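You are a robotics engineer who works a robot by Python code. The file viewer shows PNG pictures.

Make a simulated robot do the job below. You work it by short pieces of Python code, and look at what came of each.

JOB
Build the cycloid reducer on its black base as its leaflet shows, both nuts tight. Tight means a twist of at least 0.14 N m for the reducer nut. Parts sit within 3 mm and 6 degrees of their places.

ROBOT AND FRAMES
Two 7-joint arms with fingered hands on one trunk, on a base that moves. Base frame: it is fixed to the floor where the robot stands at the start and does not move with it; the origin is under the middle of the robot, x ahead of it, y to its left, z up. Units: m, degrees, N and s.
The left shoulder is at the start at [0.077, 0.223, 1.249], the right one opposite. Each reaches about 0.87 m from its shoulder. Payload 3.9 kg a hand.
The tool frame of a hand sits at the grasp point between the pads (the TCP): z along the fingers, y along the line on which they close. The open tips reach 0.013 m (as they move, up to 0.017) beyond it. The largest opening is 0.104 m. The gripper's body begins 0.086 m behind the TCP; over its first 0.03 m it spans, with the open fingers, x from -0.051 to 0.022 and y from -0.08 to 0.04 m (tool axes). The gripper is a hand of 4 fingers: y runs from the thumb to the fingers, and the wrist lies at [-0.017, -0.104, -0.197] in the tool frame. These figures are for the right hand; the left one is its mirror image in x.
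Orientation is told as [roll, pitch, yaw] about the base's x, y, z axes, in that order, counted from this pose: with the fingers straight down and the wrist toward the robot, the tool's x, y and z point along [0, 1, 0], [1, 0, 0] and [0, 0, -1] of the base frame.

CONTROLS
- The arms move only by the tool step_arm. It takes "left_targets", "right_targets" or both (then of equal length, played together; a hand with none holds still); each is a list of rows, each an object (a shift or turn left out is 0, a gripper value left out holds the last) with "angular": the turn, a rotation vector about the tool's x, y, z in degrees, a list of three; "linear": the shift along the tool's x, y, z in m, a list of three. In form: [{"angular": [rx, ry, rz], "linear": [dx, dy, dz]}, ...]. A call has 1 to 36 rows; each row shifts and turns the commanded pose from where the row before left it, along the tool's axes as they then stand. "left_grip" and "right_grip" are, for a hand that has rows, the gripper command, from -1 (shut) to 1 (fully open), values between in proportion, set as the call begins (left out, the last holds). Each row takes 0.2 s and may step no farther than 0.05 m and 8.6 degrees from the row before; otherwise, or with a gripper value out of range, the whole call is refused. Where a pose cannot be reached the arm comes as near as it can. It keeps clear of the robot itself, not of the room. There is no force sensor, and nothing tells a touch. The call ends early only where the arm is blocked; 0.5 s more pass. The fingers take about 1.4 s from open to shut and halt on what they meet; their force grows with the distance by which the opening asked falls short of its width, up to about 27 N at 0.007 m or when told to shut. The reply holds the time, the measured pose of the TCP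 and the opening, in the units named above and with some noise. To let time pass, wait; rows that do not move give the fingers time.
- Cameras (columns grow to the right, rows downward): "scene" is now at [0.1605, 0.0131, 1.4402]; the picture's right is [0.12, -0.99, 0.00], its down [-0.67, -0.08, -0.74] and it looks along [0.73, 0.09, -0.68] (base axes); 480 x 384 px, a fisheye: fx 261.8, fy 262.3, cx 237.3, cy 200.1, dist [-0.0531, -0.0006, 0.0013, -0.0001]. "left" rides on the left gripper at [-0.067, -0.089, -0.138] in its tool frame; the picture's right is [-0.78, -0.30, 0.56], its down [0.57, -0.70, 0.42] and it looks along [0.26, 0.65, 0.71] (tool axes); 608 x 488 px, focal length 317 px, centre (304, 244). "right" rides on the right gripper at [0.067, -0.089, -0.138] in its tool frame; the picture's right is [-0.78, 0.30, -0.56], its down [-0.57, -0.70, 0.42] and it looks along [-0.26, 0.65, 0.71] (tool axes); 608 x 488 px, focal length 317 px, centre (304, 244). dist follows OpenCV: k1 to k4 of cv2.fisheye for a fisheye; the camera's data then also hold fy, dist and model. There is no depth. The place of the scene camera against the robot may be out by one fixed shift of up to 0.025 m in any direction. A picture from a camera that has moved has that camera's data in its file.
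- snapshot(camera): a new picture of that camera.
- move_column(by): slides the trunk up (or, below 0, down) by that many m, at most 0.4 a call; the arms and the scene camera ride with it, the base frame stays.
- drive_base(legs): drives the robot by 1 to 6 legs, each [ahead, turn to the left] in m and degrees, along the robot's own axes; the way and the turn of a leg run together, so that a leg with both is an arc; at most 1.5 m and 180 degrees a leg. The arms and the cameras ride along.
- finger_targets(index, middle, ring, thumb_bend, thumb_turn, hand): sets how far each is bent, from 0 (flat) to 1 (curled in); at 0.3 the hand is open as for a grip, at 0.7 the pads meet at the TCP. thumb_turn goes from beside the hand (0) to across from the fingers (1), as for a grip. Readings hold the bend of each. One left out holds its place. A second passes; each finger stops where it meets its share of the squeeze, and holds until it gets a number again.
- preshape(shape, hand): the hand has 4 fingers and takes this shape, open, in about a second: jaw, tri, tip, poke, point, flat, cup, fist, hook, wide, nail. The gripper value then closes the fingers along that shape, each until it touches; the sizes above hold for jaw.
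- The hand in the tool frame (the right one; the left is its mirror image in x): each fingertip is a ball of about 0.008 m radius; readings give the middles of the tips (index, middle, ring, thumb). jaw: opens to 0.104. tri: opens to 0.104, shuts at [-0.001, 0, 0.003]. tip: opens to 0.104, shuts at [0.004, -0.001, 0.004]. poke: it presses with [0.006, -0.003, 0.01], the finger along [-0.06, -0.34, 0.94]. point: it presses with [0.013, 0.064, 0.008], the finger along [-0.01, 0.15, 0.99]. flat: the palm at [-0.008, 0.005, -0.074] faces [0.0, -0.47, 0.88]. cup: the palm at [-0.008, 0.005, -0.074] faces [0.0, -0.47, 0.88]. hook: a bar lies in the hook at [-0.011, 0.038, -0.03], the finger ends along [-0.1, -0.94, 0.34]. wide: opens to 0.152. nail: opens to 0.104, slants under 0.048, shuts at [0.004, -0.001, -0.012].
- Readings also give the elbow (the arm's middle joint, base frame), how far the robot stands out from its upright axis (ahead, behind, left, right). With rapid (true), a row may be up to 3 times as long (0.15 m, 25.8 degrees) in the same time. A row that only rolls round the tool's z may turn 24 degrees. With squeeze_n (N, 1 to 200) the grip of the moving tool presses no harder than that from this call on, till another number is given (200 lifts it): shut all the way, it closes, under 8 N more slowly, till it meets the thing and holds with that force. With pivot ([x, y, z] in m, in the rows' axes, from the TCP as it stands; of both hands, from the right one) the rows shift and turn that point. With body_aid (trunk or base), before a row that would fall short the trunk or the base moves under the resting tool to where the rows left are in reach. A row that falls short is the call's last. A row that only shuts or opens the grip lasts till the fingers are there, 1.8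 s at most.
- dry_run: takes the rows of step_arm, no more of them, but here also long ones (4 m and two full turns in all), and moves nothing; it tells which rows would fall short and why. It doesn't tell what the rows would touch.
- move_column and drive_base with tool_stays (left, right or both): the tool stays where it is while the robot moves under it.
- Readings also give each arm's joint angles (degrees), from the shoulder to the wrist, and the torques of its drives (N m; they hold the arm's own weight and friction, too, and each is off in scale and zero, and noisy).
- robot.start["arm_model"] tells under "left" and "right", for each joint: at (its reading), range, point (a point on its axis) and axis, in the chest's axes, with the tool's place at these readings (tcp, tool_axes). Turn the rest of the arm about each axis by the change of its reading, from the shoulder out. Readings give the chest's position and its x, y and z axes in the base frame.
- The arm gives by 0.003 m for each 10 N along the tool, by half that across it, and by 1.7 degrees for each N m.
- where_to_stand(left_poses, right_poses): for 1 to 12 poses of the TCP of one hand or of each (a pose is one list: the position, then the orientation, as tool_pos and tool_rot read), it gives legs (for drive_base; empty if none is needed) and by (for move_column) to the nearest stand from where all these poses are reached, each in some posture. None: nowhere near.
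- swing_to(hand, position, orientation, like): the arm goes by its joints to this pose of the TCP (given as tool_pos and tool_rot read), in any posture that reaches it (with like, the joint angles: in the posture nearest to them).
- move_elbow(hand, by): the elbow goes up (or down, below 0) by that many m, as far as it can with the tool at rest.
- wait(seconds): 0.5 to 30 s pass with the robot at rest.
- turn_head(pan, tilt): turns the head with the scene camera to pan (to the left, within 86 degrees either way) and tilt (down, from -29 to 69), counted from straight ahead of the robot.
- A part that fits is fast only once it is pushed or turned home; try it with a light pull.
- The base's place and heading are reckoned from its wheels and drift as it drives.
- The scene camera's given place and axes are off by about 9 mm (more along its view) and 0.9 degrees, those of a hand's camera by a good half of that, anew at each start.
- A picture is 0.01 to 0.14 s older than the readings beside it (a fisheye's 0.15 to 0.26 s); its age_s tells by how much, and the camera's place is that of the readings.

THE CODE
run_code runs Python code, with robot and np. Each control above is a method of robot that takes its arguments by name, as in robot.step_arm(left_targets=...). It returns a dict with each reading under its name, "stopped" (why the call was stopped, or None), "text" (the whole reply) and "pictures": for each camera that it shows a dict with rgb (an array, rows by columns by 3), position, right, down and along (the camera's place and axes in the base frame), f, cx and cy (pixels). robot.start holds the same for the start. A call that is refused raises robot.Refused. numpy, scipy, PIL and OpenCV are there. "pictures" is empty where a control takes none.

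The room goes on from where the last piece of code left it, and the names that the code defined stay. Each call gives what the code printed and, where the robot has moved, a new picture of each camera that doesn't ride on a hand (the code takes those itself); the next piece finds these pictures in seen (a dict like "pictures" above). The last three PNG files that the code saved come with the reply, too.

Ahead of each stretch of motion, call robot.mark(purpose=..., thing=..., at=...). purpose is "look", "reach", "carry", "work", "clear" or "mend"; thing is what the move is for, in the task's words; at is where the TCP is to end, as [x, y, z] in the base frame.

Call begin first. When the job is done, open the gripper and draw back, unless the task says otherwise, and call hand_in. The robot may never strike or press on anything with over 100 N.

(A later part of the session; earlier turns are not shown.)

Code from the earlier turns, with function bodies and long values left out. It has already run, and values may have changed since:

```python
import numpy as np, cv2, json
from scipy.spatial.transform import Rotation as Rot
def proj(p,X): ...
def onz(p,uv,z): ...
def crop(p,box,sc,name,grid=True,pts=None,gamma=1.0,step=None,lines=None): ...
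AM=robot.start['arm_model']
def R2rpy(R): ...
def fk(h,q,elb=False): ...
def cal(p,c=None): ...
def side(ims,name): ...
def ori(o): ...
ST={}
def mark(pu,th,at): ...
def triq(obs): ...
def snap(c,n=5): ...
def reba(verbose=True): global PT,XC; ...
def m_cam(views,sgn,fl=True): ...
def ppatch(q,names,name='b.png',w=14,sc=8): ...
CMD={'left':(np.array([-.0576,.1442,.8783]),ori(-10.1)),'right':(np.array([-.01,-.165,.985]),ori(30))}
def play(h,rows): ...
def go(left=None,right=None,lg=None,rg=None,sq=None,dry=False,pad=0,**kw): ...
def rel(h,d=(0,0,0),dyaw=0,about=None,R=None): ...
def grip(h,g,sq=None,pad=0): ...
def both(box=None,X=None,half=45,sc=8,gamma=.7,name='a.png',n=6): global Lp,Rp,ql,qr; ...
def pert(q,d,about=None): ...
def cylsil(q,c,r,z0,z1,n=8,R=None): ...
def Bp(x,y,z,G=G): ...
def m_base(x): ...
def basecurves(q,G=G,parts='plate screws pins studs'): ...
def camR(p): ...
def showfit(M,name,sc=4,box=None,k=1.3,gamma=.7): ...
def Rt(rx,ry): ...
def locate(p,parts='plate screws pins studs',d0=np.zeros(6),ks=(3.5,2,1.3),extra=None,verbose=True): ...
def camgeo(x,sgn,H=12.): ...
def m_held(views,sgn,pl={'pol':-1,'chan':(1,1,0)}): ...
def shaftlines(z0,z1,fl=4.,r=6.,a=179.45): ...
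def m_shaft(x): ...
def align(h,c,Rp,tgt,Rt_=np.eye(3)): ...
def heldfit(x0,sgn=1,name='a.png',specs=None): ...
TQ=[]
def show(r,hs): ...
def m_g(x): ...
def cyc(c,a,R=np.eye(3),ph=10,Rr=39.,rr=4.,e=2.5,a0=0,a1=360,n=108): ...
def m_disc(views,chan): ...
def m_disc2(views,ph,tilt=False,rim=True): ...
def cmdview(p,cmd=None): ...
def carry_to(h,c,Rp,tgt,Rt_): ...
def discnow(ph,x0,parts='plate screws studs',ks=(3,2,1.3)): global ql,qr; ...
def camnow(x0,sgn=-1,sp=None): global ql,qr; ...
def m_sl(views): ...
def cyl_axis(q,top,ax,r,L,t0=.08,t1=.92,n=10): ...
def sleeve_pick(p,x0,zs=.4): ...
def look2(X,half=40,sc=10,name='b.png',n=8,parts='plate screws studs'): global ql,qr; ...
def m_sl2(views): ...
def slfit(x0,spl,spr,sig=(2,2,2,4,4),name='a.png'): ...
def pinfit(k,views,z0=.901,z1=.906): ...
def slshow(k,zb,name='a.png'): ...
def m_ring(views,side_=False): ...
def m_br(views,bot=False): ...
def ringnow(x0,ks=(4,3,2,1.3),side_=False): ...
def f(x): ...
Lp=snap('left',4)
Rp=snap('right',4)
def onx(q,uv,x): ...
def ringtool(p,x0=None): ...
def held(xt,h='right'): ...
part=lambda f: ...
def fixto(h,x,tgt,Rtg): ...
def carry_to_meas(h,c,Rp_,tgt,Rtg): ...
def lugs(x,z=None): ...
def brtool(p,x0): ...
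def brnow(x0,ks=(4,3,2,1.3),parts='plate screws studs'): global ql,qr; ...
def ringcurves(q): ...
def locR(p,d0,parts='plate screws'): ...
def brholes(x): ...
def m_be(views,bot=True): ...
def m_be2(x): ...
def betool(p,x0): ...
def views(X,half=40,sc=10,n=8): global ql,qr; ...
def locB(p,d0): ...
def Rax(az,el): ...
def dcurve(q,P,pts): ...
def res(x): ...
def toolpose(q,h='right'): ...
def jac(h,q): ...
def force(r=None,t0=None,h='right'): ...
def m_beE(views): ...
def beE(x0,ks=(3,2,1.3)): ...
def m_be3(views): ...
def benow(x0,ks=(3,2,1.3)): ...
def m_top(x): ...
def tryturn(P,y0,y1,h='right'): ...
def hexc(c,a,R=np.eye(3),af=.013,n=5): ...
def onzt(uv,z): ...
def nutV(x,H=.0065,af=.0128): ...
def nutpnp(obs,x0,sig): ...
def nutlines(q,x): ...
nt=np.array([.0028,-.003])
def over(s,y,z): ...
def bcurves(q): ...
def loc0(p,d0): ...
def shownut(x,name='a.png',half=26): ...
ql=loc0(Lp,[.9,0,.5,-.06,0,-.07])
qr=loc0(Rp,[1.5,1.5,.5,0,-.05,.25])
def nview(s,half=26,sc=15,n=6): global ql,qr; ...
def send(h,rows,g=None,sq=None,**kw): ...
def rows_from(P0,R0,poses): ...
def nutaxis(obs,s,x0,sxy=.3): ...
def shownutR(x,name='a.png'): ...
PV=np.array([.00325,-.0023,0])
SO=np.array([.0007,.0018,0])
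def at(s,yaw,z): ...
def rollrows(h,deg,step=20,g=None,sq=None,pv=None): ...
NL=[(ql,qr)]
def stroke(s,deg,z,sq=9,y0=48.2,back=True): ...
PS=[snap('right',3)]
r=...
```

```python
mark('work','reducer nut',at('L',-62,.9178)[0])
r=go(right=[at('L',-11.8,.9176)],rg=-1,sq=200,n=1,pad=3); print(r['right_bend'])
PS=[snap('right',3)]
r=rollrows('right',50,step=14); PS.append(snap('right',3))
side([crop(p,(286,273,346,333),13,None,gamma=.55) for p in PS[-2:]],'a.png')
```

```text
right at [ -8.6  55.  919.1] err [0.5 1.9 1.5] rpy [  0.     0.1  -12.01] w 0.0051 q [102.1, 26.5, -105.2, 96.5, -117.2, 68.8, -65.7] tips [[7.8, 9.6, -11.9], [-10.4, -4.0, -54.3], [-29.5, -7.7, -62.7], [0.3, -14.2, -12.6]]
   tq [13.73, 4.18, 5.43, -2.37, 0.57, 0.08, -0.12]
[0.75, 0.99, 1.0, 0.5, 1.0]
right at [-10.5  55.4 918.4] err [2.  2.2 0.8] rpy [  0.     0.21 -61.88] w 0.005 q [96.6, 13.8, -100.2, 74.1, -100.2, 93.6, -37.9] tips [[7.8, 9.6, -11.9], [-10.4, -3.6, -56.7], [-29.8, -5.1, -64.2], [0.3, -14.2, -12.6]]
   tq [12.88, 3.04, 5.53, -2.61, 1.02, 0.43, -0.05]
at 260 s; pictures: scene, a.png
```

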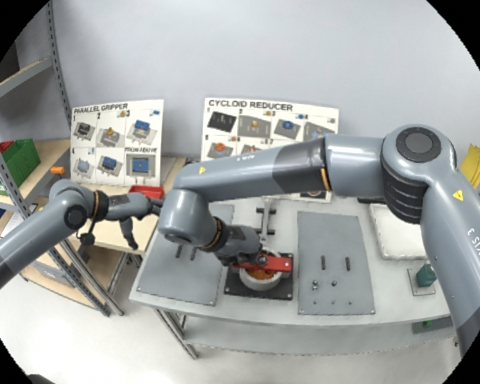

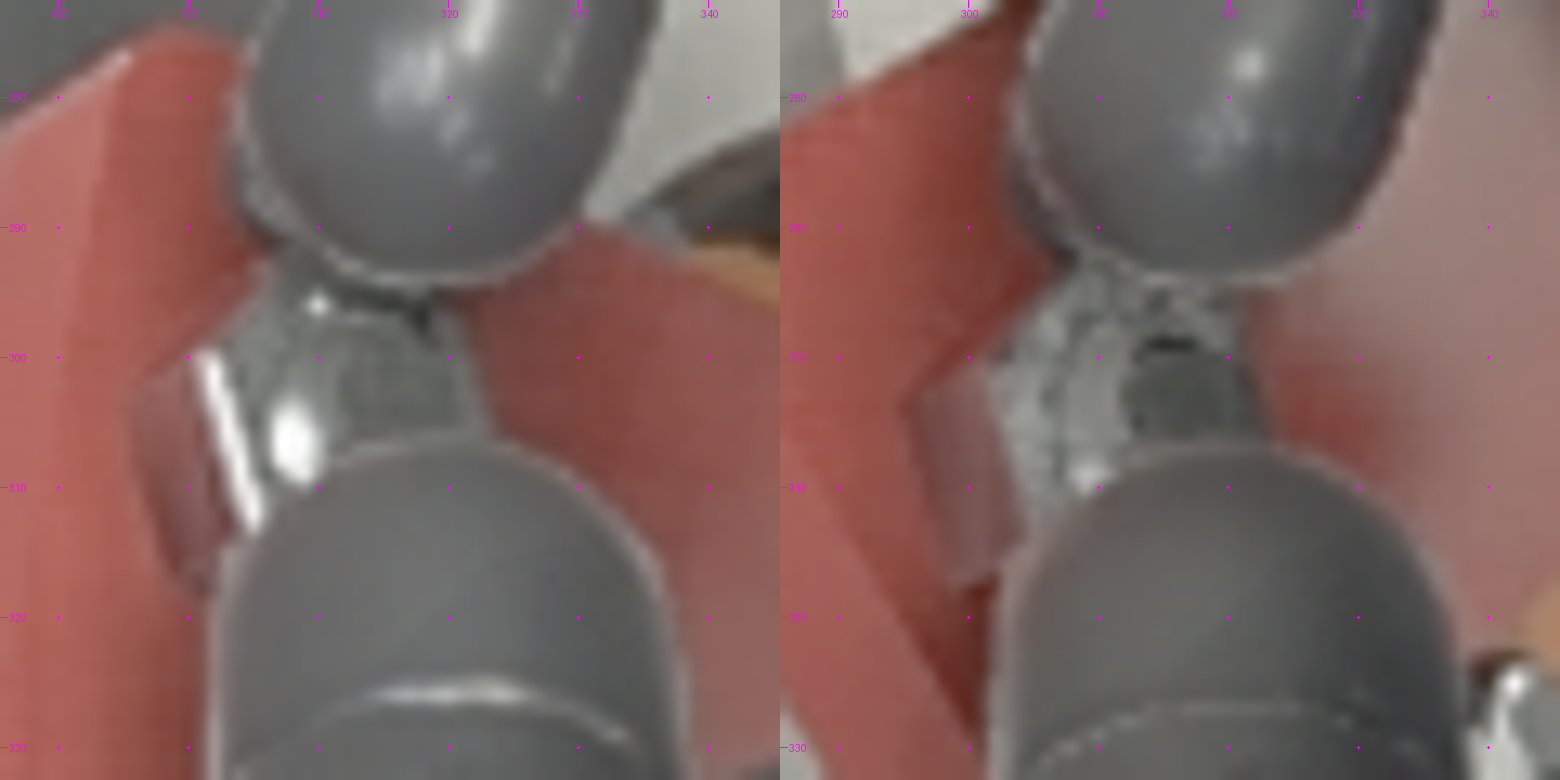

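```python
mark('work','reducer nut',at('L',-107,.9176)[0])
r=rollrows('right',45,step=15); PS.append(snap('right',3))
side([crop(p,(286,273,346,333),13,None,gamma=.55) for p in PS[-2:]],'a.png')
```

```text
right at [-11.5  56.8 918.9] err [2.9 1.4 1.3] rpy [  -0.07    0.23 -106.85] w 0.0042 q [89.8, 5.7, -95.6, 49.6, -86.2, 106.6, -13.2] tips [[7.8, 9.6, -11.9], [-10.4, -3.6, -56.7], [-29.8, -5.1, -64.2], [-2.8, -14.0, -12.7]]
   tq [13.37, 2.41, 4.62, -1.14, 1.41, 0.77, -0.05]
at 261 s; pictures: scene, a.png
```

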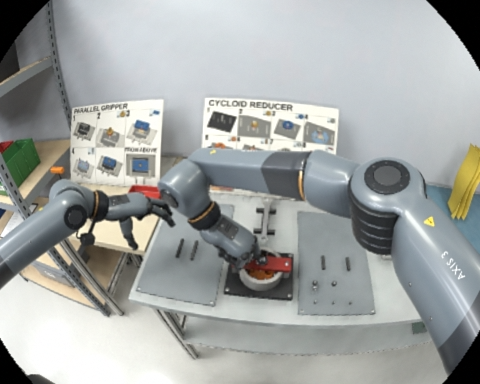

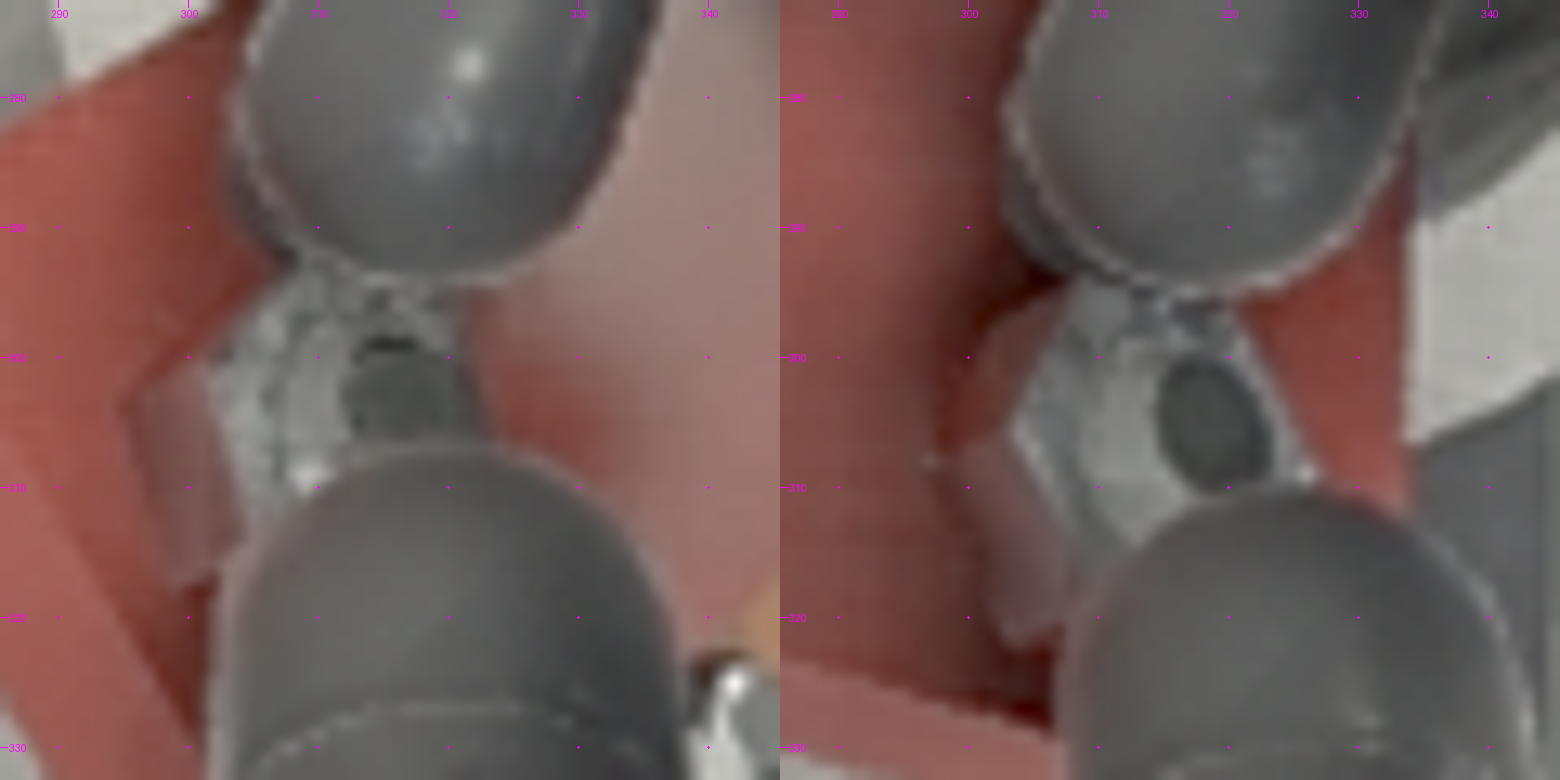

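```python
def tqavg(n=5,h='right'):
    T=[np.array(ST[h+'_joint torques'])]
    for i in range(n-1):
        r=robot.wait(seconds=.5); T.append(np.array(r[h+'_joint torques']))
    T=np.array(T); print('tq',T.mean(0).round(2),'sd',T.std(0,ddof=1).round(2),'tips',r[h+'_fingertips'][0],r[h+'_fingertips'][3]); return T.mean(0),np.array(r[h+'_joint angles'])
def nutang(p,pts,yaw0,s='L'):
    q=cmdview(p,(np.zeros(3),ori(0)))
    x=nutpnp([(q,k,i,uv) for k,i,uv in pts],[-3,3,9,yaw0,0,0],[3,3,.7,30,.5,.5]); 
    print('nut angle in bench',(R2rpy(CMD['right'][1])[2]+x[3])%60); return x
x_=nutang(PS[-1],[('t',0,(308.2,293.7)),('t',1,(303.2,305.7)),('t',5,(320.3,296.3)),('t',4,(326.4,309)),('b',1,(297,308)),('b',2,(304,322.1))],30)
TA,QA=tqavg(4)
# gravity model from the unloaded readings so far
print(len(TQ))
```

```text
[-4.1  2.4  8.4 25.6 -0.   0. ] sd [0.4 0.3 0.6 0.8 0.5 0.5] res [ 0.5  0.3  0.3 -0.4 -0.  -0.4  0.6 -0.3 -0.6  0.9 -0.8 -0.1]
nut angle in bench 38.766944247084155
tq [13.81  3.13  4.42 -1.4   1.29  0.69 -0.05] sd [0.49 0.67 0.25 0.36 0.15 0.08 0.01] tips [0.0078, 0.0096, -0.0119] [-0.001, -0.0137, -0.0133]
140
at 263 s; pictures: scene
```

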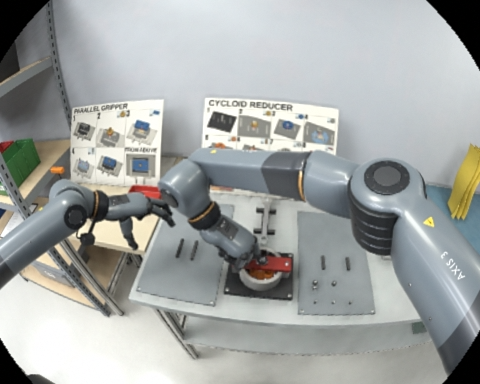

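```python
def links(h,q):
    m=AM[h]; R=np.eye(3); t=np.zeros(3); out=[]
    for i in range(7):
        a=np.array(m['axis'][i]);a=a/np.linalg.norm(a); p=np.array(m['point'][i])
        aw=R@a; pw=R@p+t
        Ri=Rot.from_rotvec(a*np.radians(q[i]-m['at'][i])).as_matrix()
        t=R@(p-Ri@p)+t; R=R@Ri; out.append((aw,pw,R.copy()))
    return out
def greg(h,q,i):
    L=links(h,q); a=L[i][0]; row=[]
    for j in range(i,7):
        row+=list(np.cross(a,L[j][2].T)[:,2])   # first moment of link j and all beyond, in its own axes
    return np.r_[row,1]
D=[(np.array(q),np.array(t)) for h,q,t in TQ if h=='right']; print(len(D))
Qs=np.array([d[0] for d in D]); Ts=np.array([d[1] for d in D])
GM={}
for i in range(7):
    A=np.array([greg('right',q,i) for q in Qs]); w=np.ones(len(A))
    for it in range(30):
        co=np.linalg.lstsq(np.vstack([A*w[:,None],1e-3*np.eye(A.shape[1])]),np.r_[Ts[:,i]*w,np.zeros(A.shape[1])],rcond=None)[0]; e=Ts[:,i]-A@co; s=1.48*np.median(abs(e)); w=1/np.sqrt(1+(e/(1.5*s))**2)
    GM[i]=(co,s); print(i+1,'sd',round(s,3),co.round(2) if i>=4 else '')
def resid(q,t): return np.array([t[i]-greg('right',q,i)@GM[i][0] for i in range(7)])
def wrench(q,t,n=1,pv=(.0035,-.003,-.006),verbose=True):
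    J=jac('right',q); p,R=fk('right',np.array(q,float)); rp=R@np.array(pv)
    Jp=J[:3]+np.cross(J[3:].T,rp).T
    A=np.c_[Jp.T,J[3:].T]; sd=np.array([GM[i][1] for i in range(7)])*np.sqrt(.3+.7/n)
    pri=np.diag([0,0,0,1/.03,1/.03,0.]); e=-resid(q,t)
    M=np.vstack([A/sd[:,None],pri]); x=np.linalg.lstsq(M,np.r_[e/sd,np.zeros(6)],rcond=None)[0]; C=np.linalg.inv(M.T@M)
    if verbose: print('F on hand',x[:3].round(1),'twist on hand %.3f +- %.3f'%(x[5],np.sqrt(C[5,5])))
    return x
print(resid(QA,TA).round(2)); wrench(QA,TA,4)
for q,t in D[-14:]: wrench(q,t)
```

```text
108
1 sd 0.459 
2 sd 0.495 
3 sd 0.318 
4 sd 0.379 
5 sd 0.095 [-0.34  0.28  0.04  0.08  0.15 -0.72  0.41  0.1  -0.47  0.19]
6 sd 0.101 [ 0.47  0.21 -0.3   0.33  0.07 -0.4   0.17]
7 sd 0.054 [-0.34  0.76 -0.26 -0.5 ]
[-1.61 -0.24 -0.28  0.9   0.62  0.13 -0.01]
F on hand [3.  0.2 1.9] twist on hand 0.148 +- 0.048
F on hand [-0.2  0.1  1. ] twist on hand 0.082 +- 0.062
F on hand [1.2 1.5 0.6] twist on hand 0.024 +- 0.065
F on hand [ 0.5 -1.   0.2] twist on hand -0.044 +- 0.066
F on hand [-1.1 -1.3  1.2] twist on hand 0.025 +- 0.062
F on hand [1.4 1.8 1. ] twist on hand 0.008 +- 0.062
F on hand [2.3 0.9 1.6] twist on hand 0.076 +- 0.067
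F on hand [0.9 1.6 0.4] twist on hand 0.116 +- 0.068
F on hand [-0.7 -0.6 -0.2] twist on hand 0.023 +- 0.063
F on hand [0.5 0.5 0.7] twist on hand -0.042 +- 0.065
F on hand [ 0.1 -0.9  0.2] twist on hand -0.065 +- 0.065
F on hand [ 0.6  0.2 -1.3] twist on hand 0.090 +- 0.062
F on hand [1.8 0.4 0.7] twist on hand 0.000 +- 0.062
F on hand [ 2.3 -0.2  1.6] twist on hand 0.164 +- 0.066
F on hand [3.8 0.  2.1] twist on hand 0.169 +- 0.068
at 263 s; pictures: none, as the robot has not moved
```

```python
mark('work','reducer nut',at('L',-119,.9176)[0])
r=rollrows('right',12,step=6); PS.append(snap('right',3)); wrench(r['right_joint angles'],r['right_joint torques'])
TB,QB=tqavg(3); wrench(QB,TB,3); PS.append(snap('right',3))
side([crop(p,(286,273,346,333),10,None,gamma=.55) for p in PS[-3:]],'a.png')
```

```text
right at [-11.9  57.6 919.3] err [2.8 1.4 1.7] rpy [   0.1     0.19 -118.55] w 0.0042 q [87.9, 4.4, -94.0, 44.2, -82.9, 108.5, -5.8] tips [[7.8, 9.6, -11.9], [-10.4, -3.6, -56.7], [-30.2, -3.7, -63.9], [-2.5, -13.3, -12.5]]
   tq [13.98, 2.28, 4.75, -2.01, 1.61, 0.58, -0.02]
F on hand [ 3.2 -1.4  1.6] twist on hand 0.255 +- 0.068
tq [14.02  2.5   4.26 -1.82  1.49  0.58  0.  ] sd [0.1  0.19 0.45 0.18 0.13 0.06 0.06] tips [0.0078, 0.0096, -0.0119] [-0.0017, -0.0132, -0.0119]
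F on hand [ 3.  -0.8  2.1] twist on hand 0.253 +- 0.051
at 265 s; pictures: scene, a.png
```

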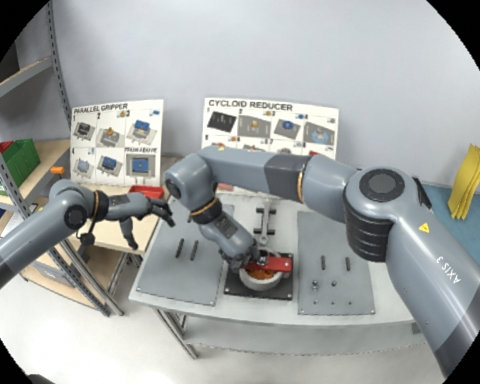

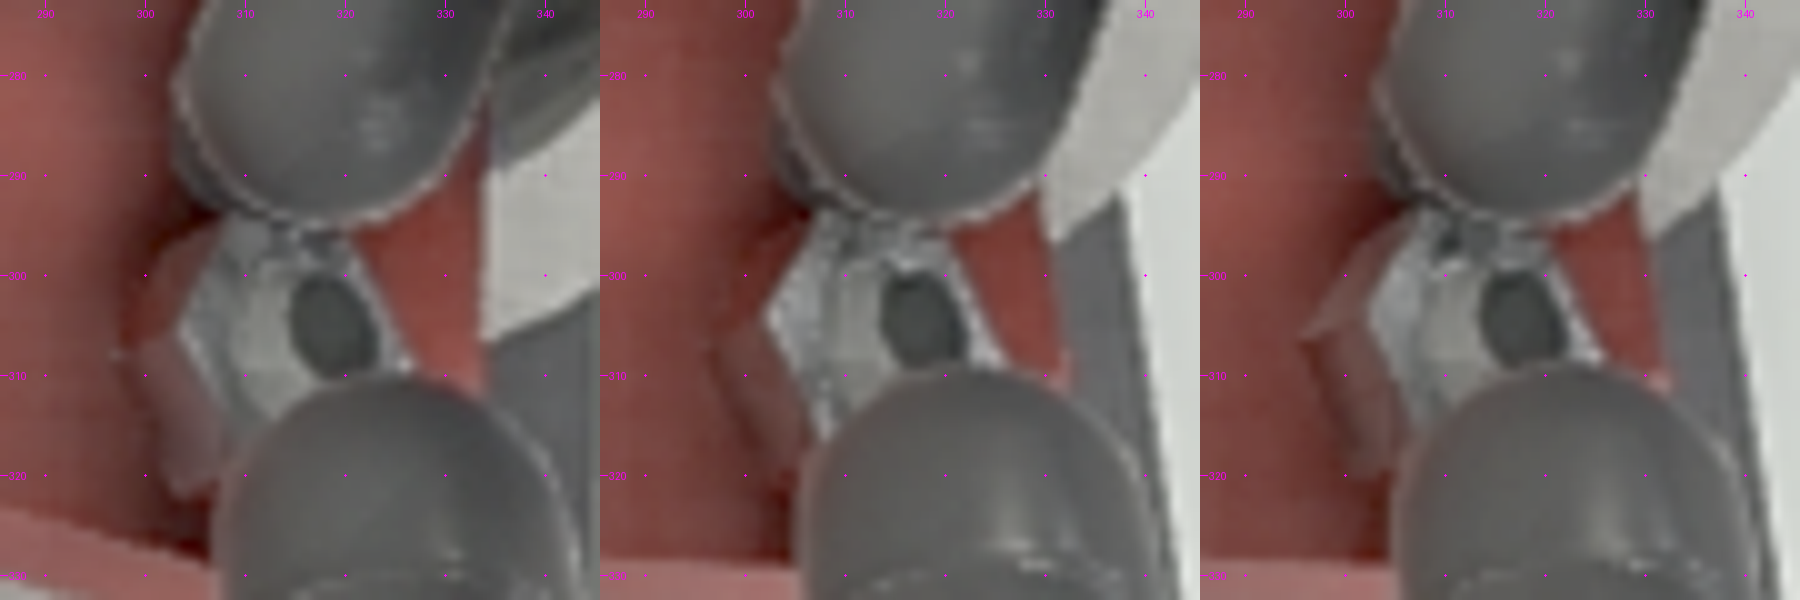

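```python
mark('work','reducer nut',at('L',-144,.9176)[0])
r=rollrows('right',25,step=7); PS.append(snap('right',3)); wrench(r['right_joint angles'],r['right_joint torques'])
TB,QB=tqavg(3); wrench(QB,TB,3); PS.append(snap('right',3))
side([crop(p,(286,273,346,333),10,None,gamma=.55) for p in PS[-3:]],'a.png')
```

```text
right at [-12.   58.9 919.7] err [2.5 0.9 2.1] rpy [  -0.11    0.1  -143.29] w 0.0039 q [84.0, 3.9, -89.8, 35.9, -75.8, 109.5, 11.4] tips [[7.8, 9.6, -11.9], [-10.4, -3.6, -56.7], [-30.2, -3.7, -63.9], [-3.4, -13.9, -13.5]]
   tq [14.17, 1.82, 3.88, -0.73, 1.48, 0.54, 0.1]
F on hand [ 3.6 -1.   3. ] twist on hand 0.309 +- 0.068
tq [14.47  1.94  3.66 -1.22  1.45  0.55  0.11] sd [0.28 0.27 0.31 0.49 0.03 0.07 0.02] tips [0.0078, 0.0096, -0.0119] [-0.0034, -0.0139, -0.0135]
F on hand [ 3.1 -0.7  2.7] twist on hand 0.322 +- 0.050
at 267 s; pictures: scene, a.png
```

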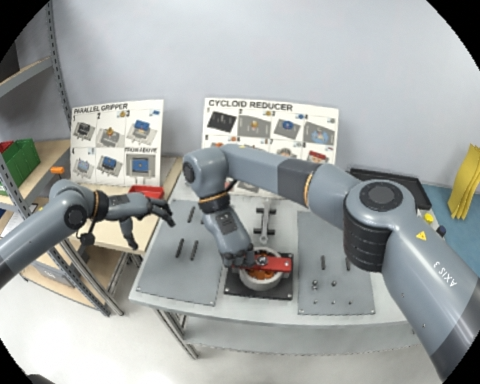

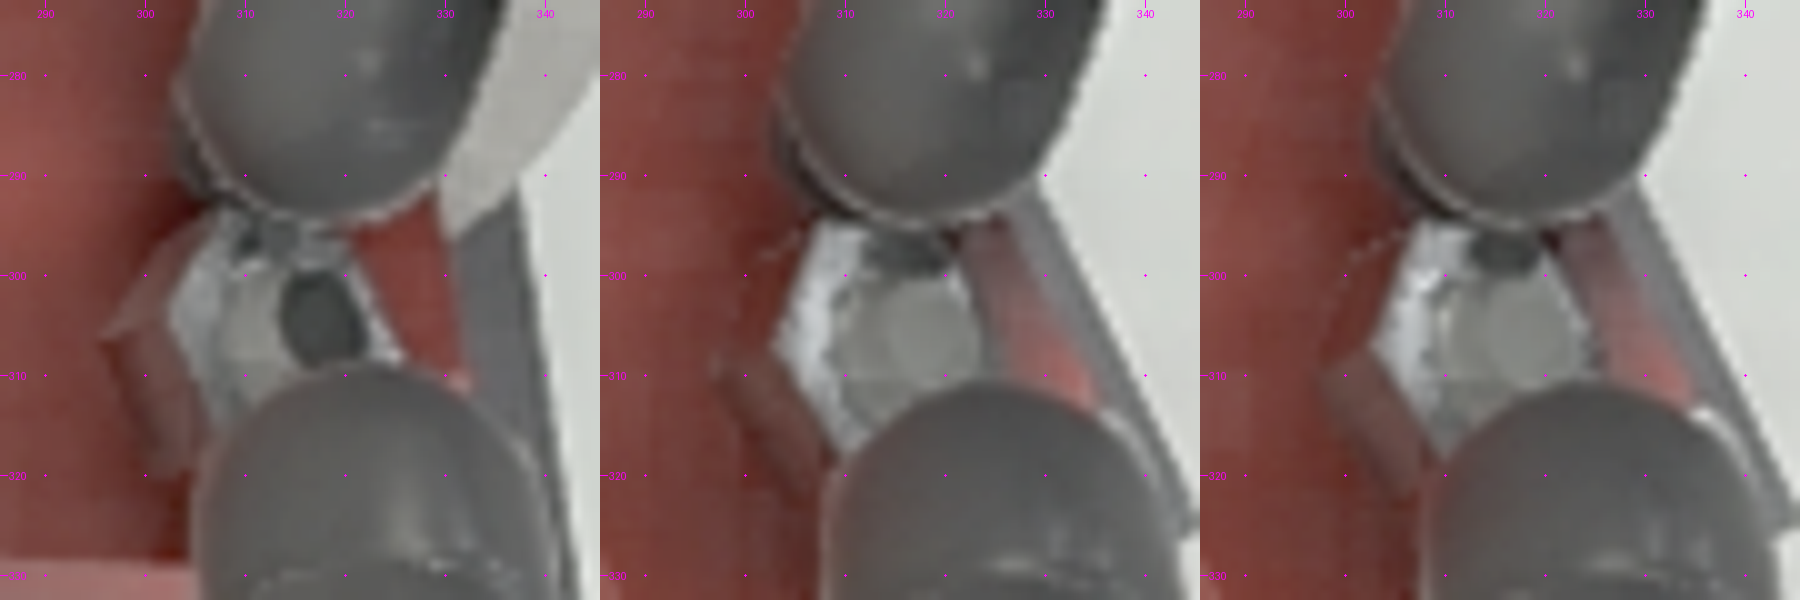

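```python
print(TB,QB)
Tl,Ql=tqavg(7)
wrench(Ql,Tl,7)
pe_before=snap('right',4); pl_before=snap('left',4)
mark('clear','reducer nut',CMD['right'][0])
r=go(right=[rel('right')],rg=-.55,n=1,pad=2)
print(r['right_width'])
T0,Q0=tqavg(9)
wrench(Q0,T0,9)
print((Tl-T0).round(2),(Ql-Q0).round(2))
nview('L')
```

```text
[14.4667  1.9367  3.6633 -1.2233  1.4467  0.5467  0.1133] [ 84.    3.9 -89.8  36.  -75.8 109.5  11.3]
tq [14.48  1.88  3.67 -1.3   1.45  0.58  0.13] sd [0.29 0.1  0.15 0.3  0.02 0.03 0.03] tips [0.0078, 0.0096, -0.0119] [-0.0034, -0.0139, -0.0135]
F on hand [ 3.2 -0.7  2.6] twist on hand 0.337 +- 0.044
right at [-13.1  58.8 918.2] err [1.3 0.8 0.6] rpy [  -0.24    0.06 -143.76] w 0.0241 q [83.8, 3.7, -89.8, 35.5, -75.8, 109.5, 11.5] tips [[9.3, 17.4, -11.7], [-10.5, -2.8, -45.8], [-30.4, -7.1, -53.2], [1.4, -21.2, -13.6]]
   tq [16.78, 3.84, 4.71, -2.24, 1.08, 0.56, -0.09]
0.0241
tq [16.87  3.32  4.13 -1.94  1.03  0.58 -0.02] sd [0.25 0.31 0.38 0.19 0.03 0.03 0.04] tips [0.0093, 0.0174, -0.0117] [0.0014, -0.0212, -0.0136]
F on hand [-0.4 -0.4 -1. ] twist on hand 0.040 +- 0.043
[-2.39 -1.44 -0.46  0.64  0.43  0.    0.15] [ 0.2  0.2  0.   0.5  0.   0.  -0.1]
left view shift [-0.19  0.35  0.83 -0.08  0.03 -0.15] n 114 inl 88 med 0.2
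right view shift [ 1.62 -1.63  1.49  0.74  0.96 -0.07] n 82 inl 65 med 0.16
TCP [-11.   56.9 920.3] cmd [-14.5  58.  917.6] stud in tool [-0.9 -1.8 -9.7]
at 276 s; pictures: scene, b.png
```

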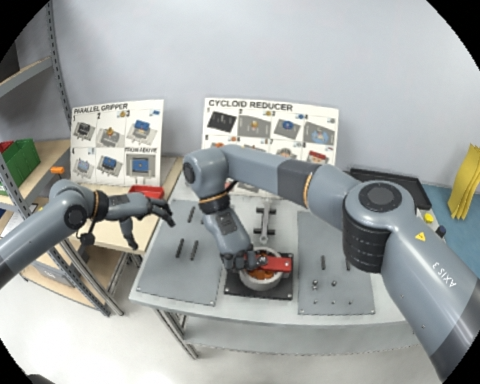

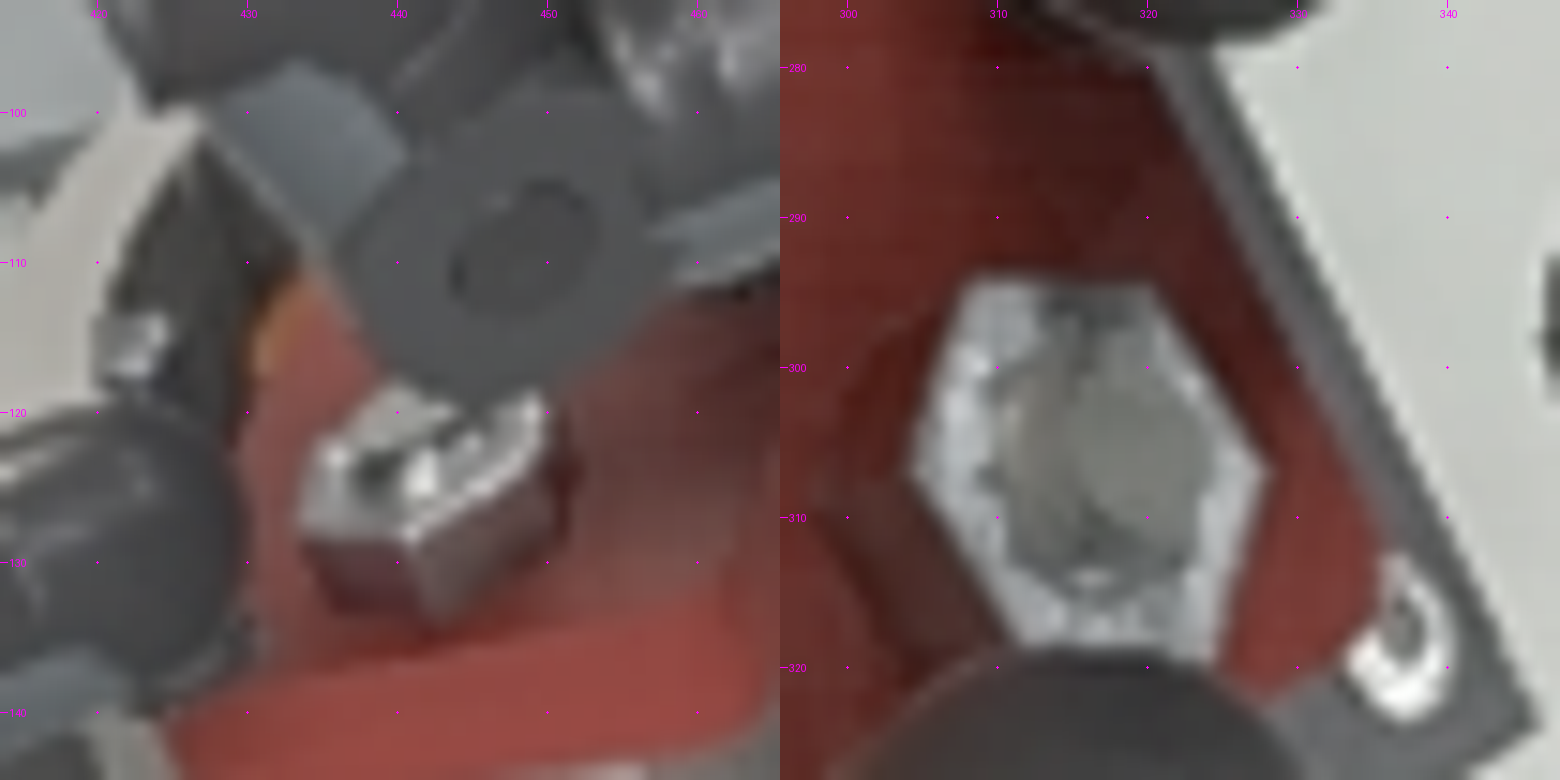

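```python
a=crop(cal(pe_before),(290,280,342,332),12,None,gamma=.7); b=crop(cal(Rp),(290,280,342,332),12,None,gamma=.7)
side([a,b],'a.png')
from PIL import Image
Image.fromarray(Lp['rgb'].astype(np.uint8)).resize((1216,976),Image.LANCZOS).save('l.png')
Image.fromarray(Rp['rgb'].astype(np.uint8)).resize((1216,976),Image.LANCZOS).save('r.png')
print(PV,SO,nt)
```

```text
[ 0.0032 -0.0023  0.    ] [0.0007 0.0018 0.    ] [ 0.0028 -0.003 ]
at 276 s; pictures: a.png, l.png, r.png
```

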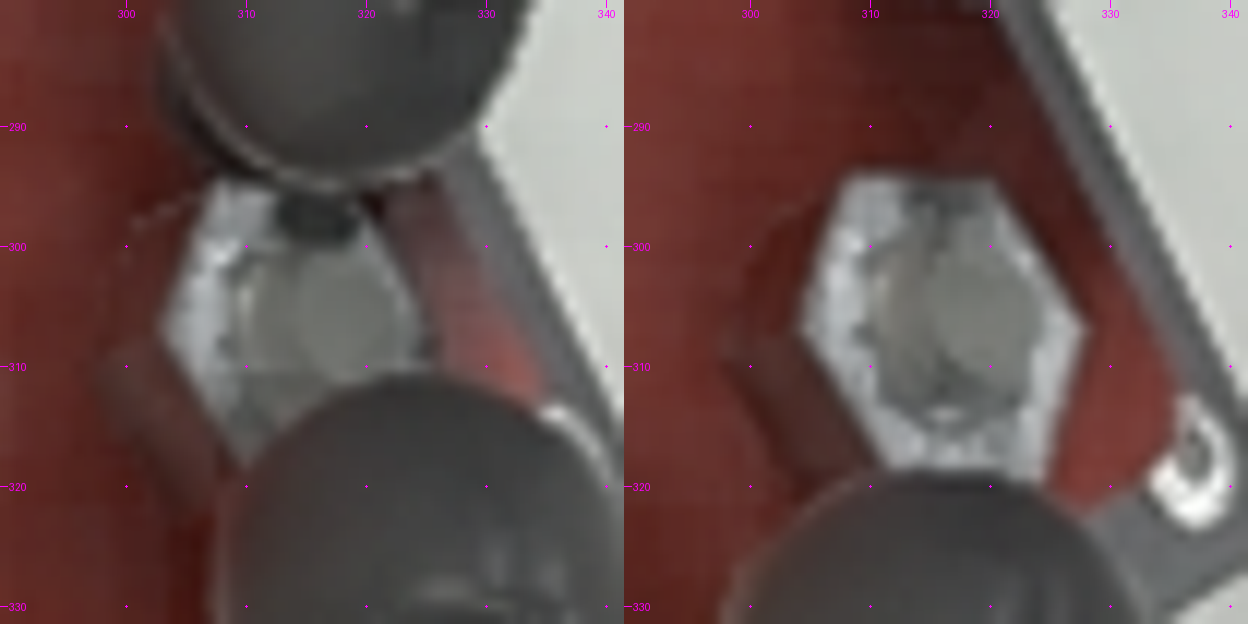

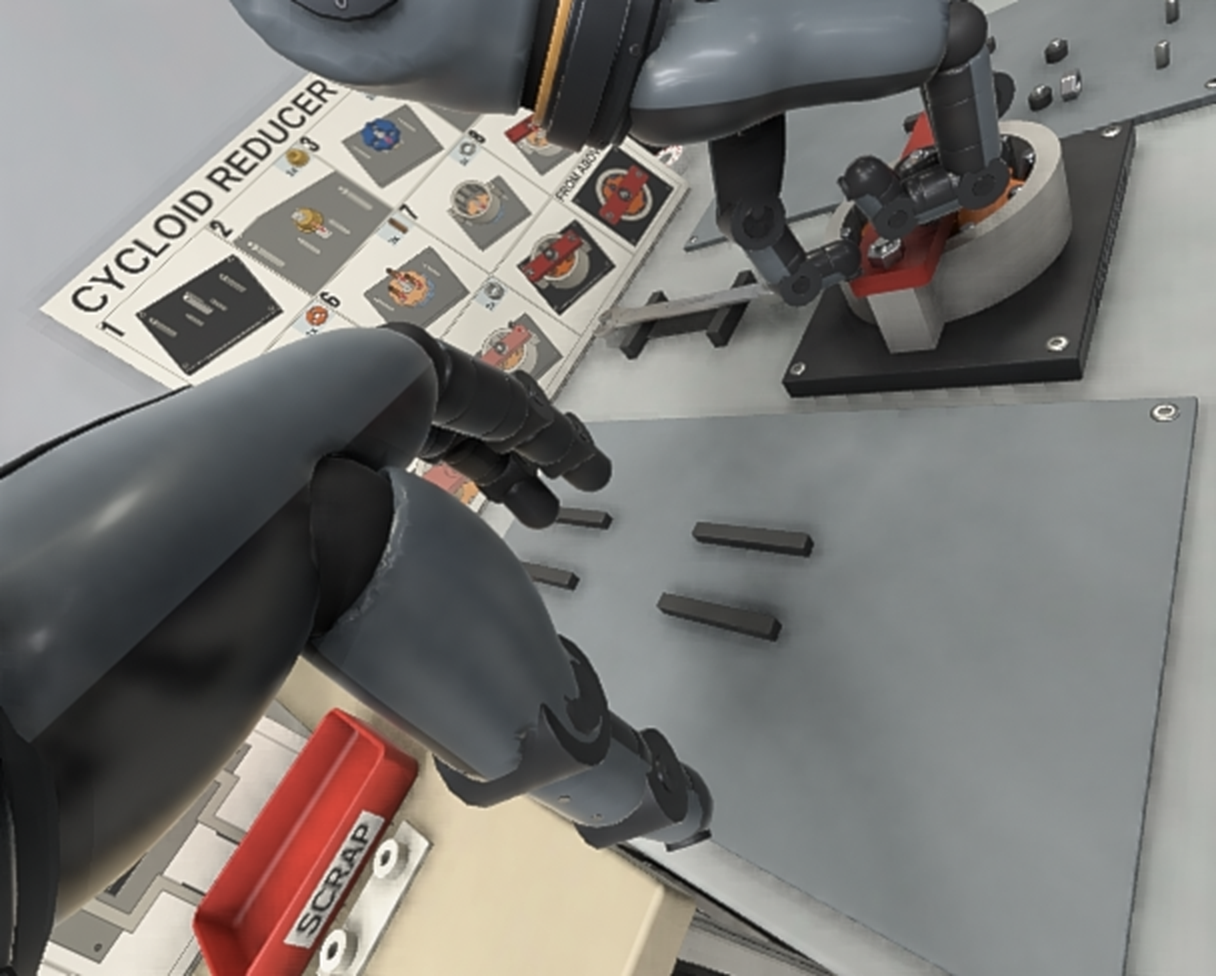

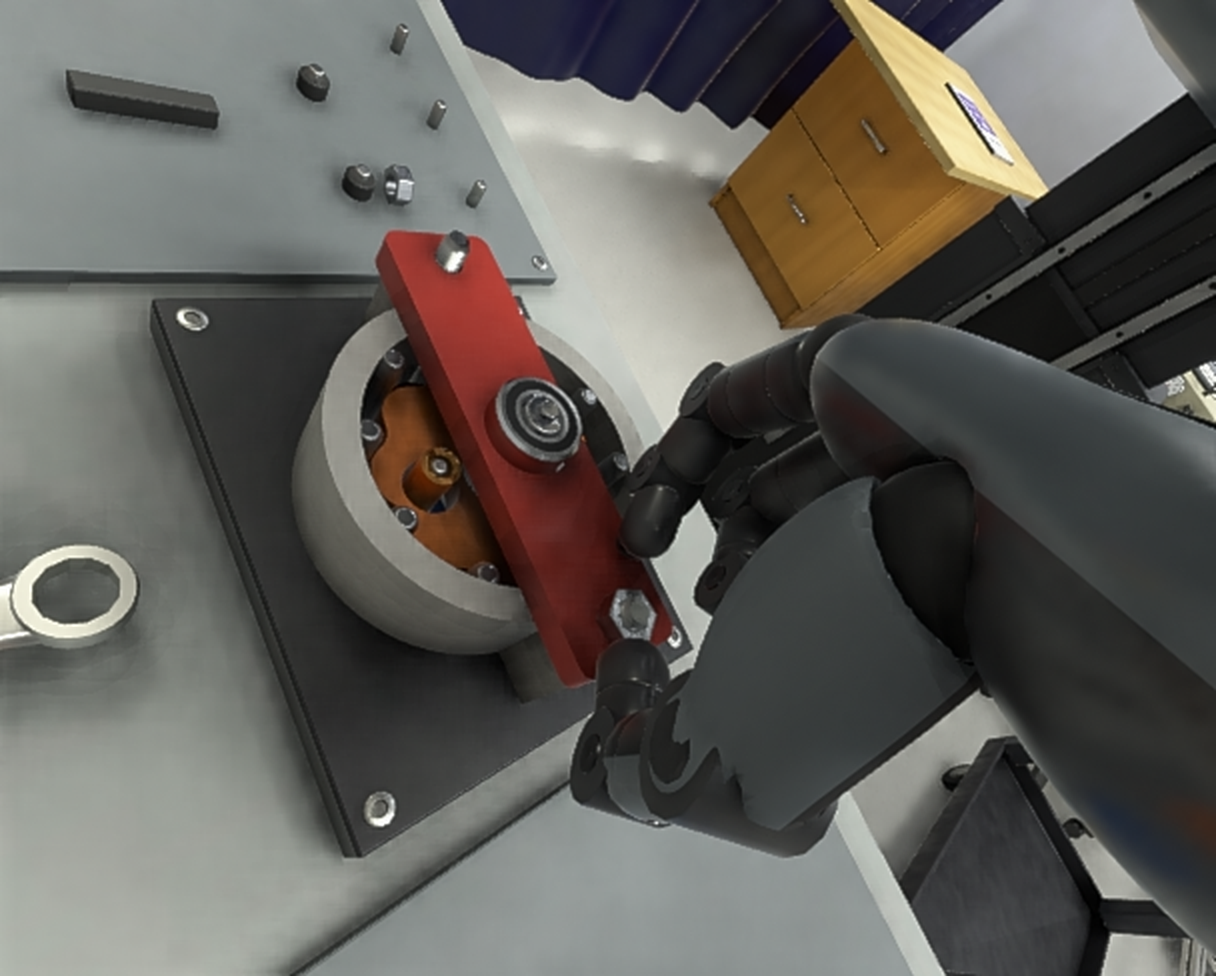

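```python
ims=[]
for q in(ql,qr):
    u=proj(q,np.array([-.039,-.132,.873])).round().astype(int); ims.append(crop(q,(u[0]-26,u[1]-26,u[0]+26,u[1]+26),15,None,gamma=.7))
side(ims,'a.png')
print(ql['position'],qr['position'])
```

```text
[-0.1264  0.3002  1.0887] [0.1024 0.051  1.0518]
at 276 s; pictures: a.png
```

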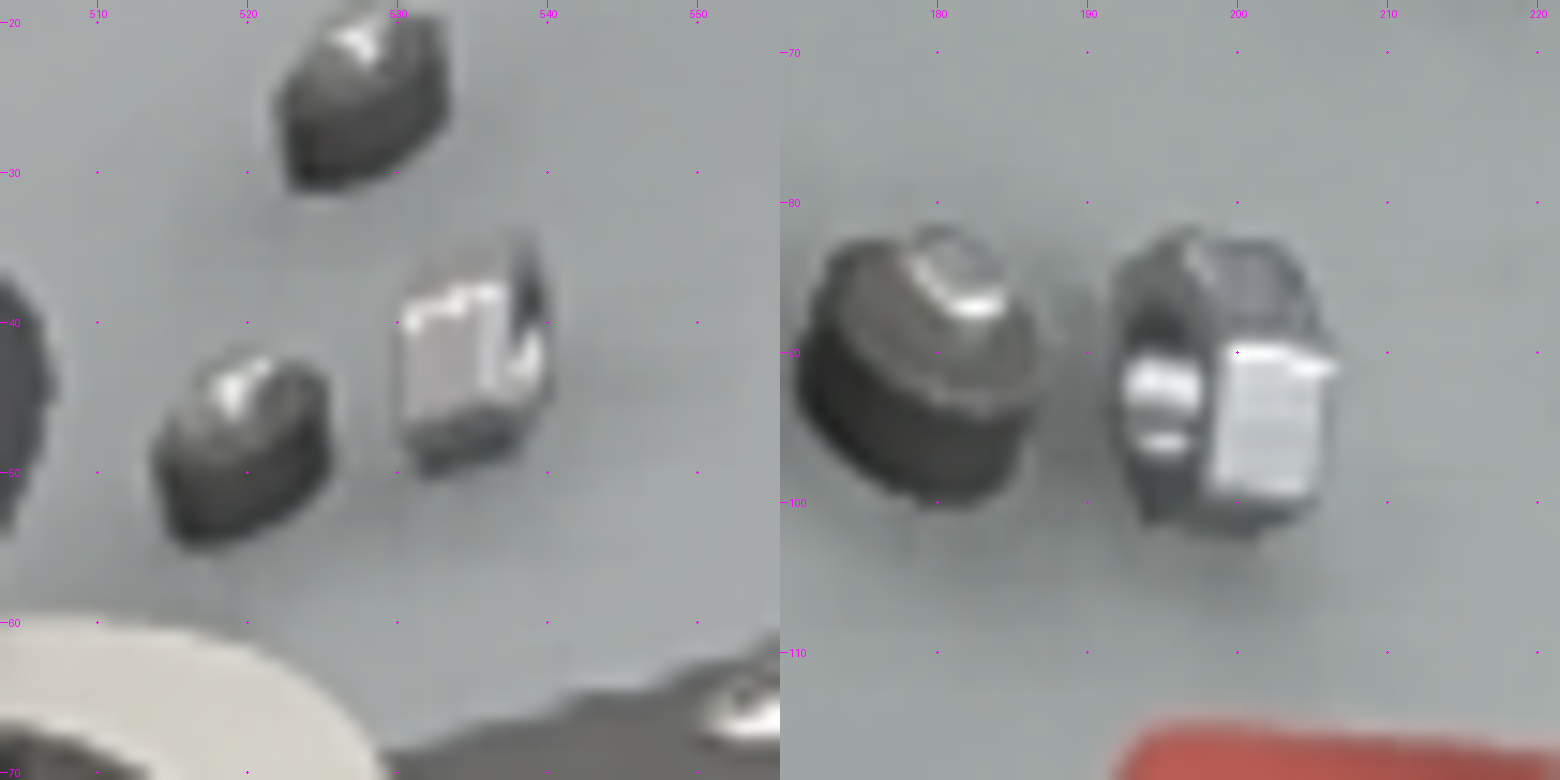

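```python
for nm,l,r_ in [('top +x+y',(530.5,39.8),(199.3,89.3)),('top -x+y',(536.3,37.5),(205.3,89.7)),('apex +x',(530.7,46.8),(198,99.3)),('apex -x',(536.5,45),(204.5,99.7)),('pin top',(519.8,42.8),(181.3,84.4)),('ped top',(519.8,46),(180,88.3))]:
    X=triq([(ql,l),(qr,r_)]); print(nm,(X*1000).round(1),(proj(ql,X)-l).round(1),(proj(qr,X)-r_).round(1))
print('pedestal dia',np.linalg.norm(onz(qr,(173,87),.8745)-onz(qr,(187,90),.8745))*1000,'pin',np.linalg.norm(onz(qr,(178.3,84),.8785)-onz(qr,(184.3,85.5),.8785))*1000)
W1=[(np.array([-.0145,.058,.942]),-143.8),(np.array([-.018,.03,.960]),-105),(np.array([-.028,-.04,.962]),-45),(np.array([-.040,-.115,.955]),10),(np.array([-.040,-.145,.905]),30)]
r=go(right=W1,dry=True,v=.03,w=8.3)
```

```text
top +x+y [ -39.8 -131.1  878.2] [-0.2  0.4] [ 0.1 -0.2]
top -x+y [ -45.1 -131.3  878.4] [-0.2  0.4] [ 0.1 -0.2]
apex +x [ -39.6 -127.3  871.8] [-0.3  0.9] [ 0.2 -0.3]
apex -x [ -45.1 -127.2  872.1] [-0.2  0.5] [ 0.1 -0.2]
pin top [ -28.2 -136.9  875.4] [-0.4  1.2] [ 0.2 -0.5]
ped top [ -27.9 -136.1  872.2] [-0.4  1.2] [ 0.2 -0.5]
pedestal dia 10.773033480465045 pin 4.527824432824284
23 every row is in reach
right fingertips at the last pose, as now bent (base frame): [[0.862, -0.051, 0.918], [0.869, -0.079, 0.952], [0.884, -0.092, 0.96], [0.85, -0.089, 0.919]]
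at 276 s; pictures: scene
```

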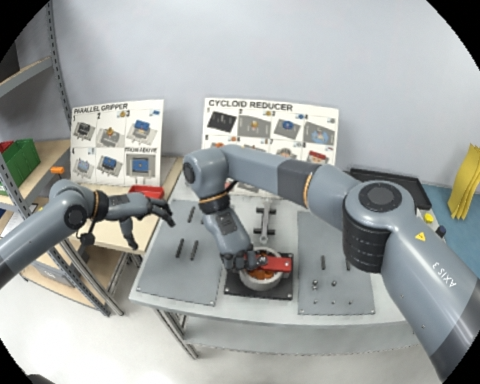

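```python
W1=[(np.array([-.0145,.058,.942]),-143.8),(np.array([-.018,.03,.960]),-105),(np.array([-.028,-.04,.962]),-45),(np.array([-.040,-.118,.950]),10),(np.array([-.044,-.148,.890]),30)]
mark('reach','reducer nut',W1[-1][0])
r=go(right=W1,v=.03,w=8.3)
Xn=np.array([-.040,-.133,.874])
both(X=Xn,half=34,sc=11,n=6,name='a.png')
Image.fromarray(Rp['rgb'].astype(np.uint8)).resize((1216,976),Image.LANCZOS).save('r.png')
```

```text
right at [ -39.9 -146.6  890.1] err [4.1 1.4 0.1] rpy [-0.21  0.09 30.1 ] w 0.0241 q [100.5, 71.4, -124.6, 121.1, -140.2, 25.0, -105.4] tips [[9.3, 17.4, -11.7], [-10.5, -2.8, -45.8], [-30.4, -7.1, -53.2], [1.4, -21.2, -13.6]]
   tq [11.88, 2.56, 4.69, -1.44, 0.33, -0.34, -0.08]
at 281 s; pictures: scene, a.png, r.png
```

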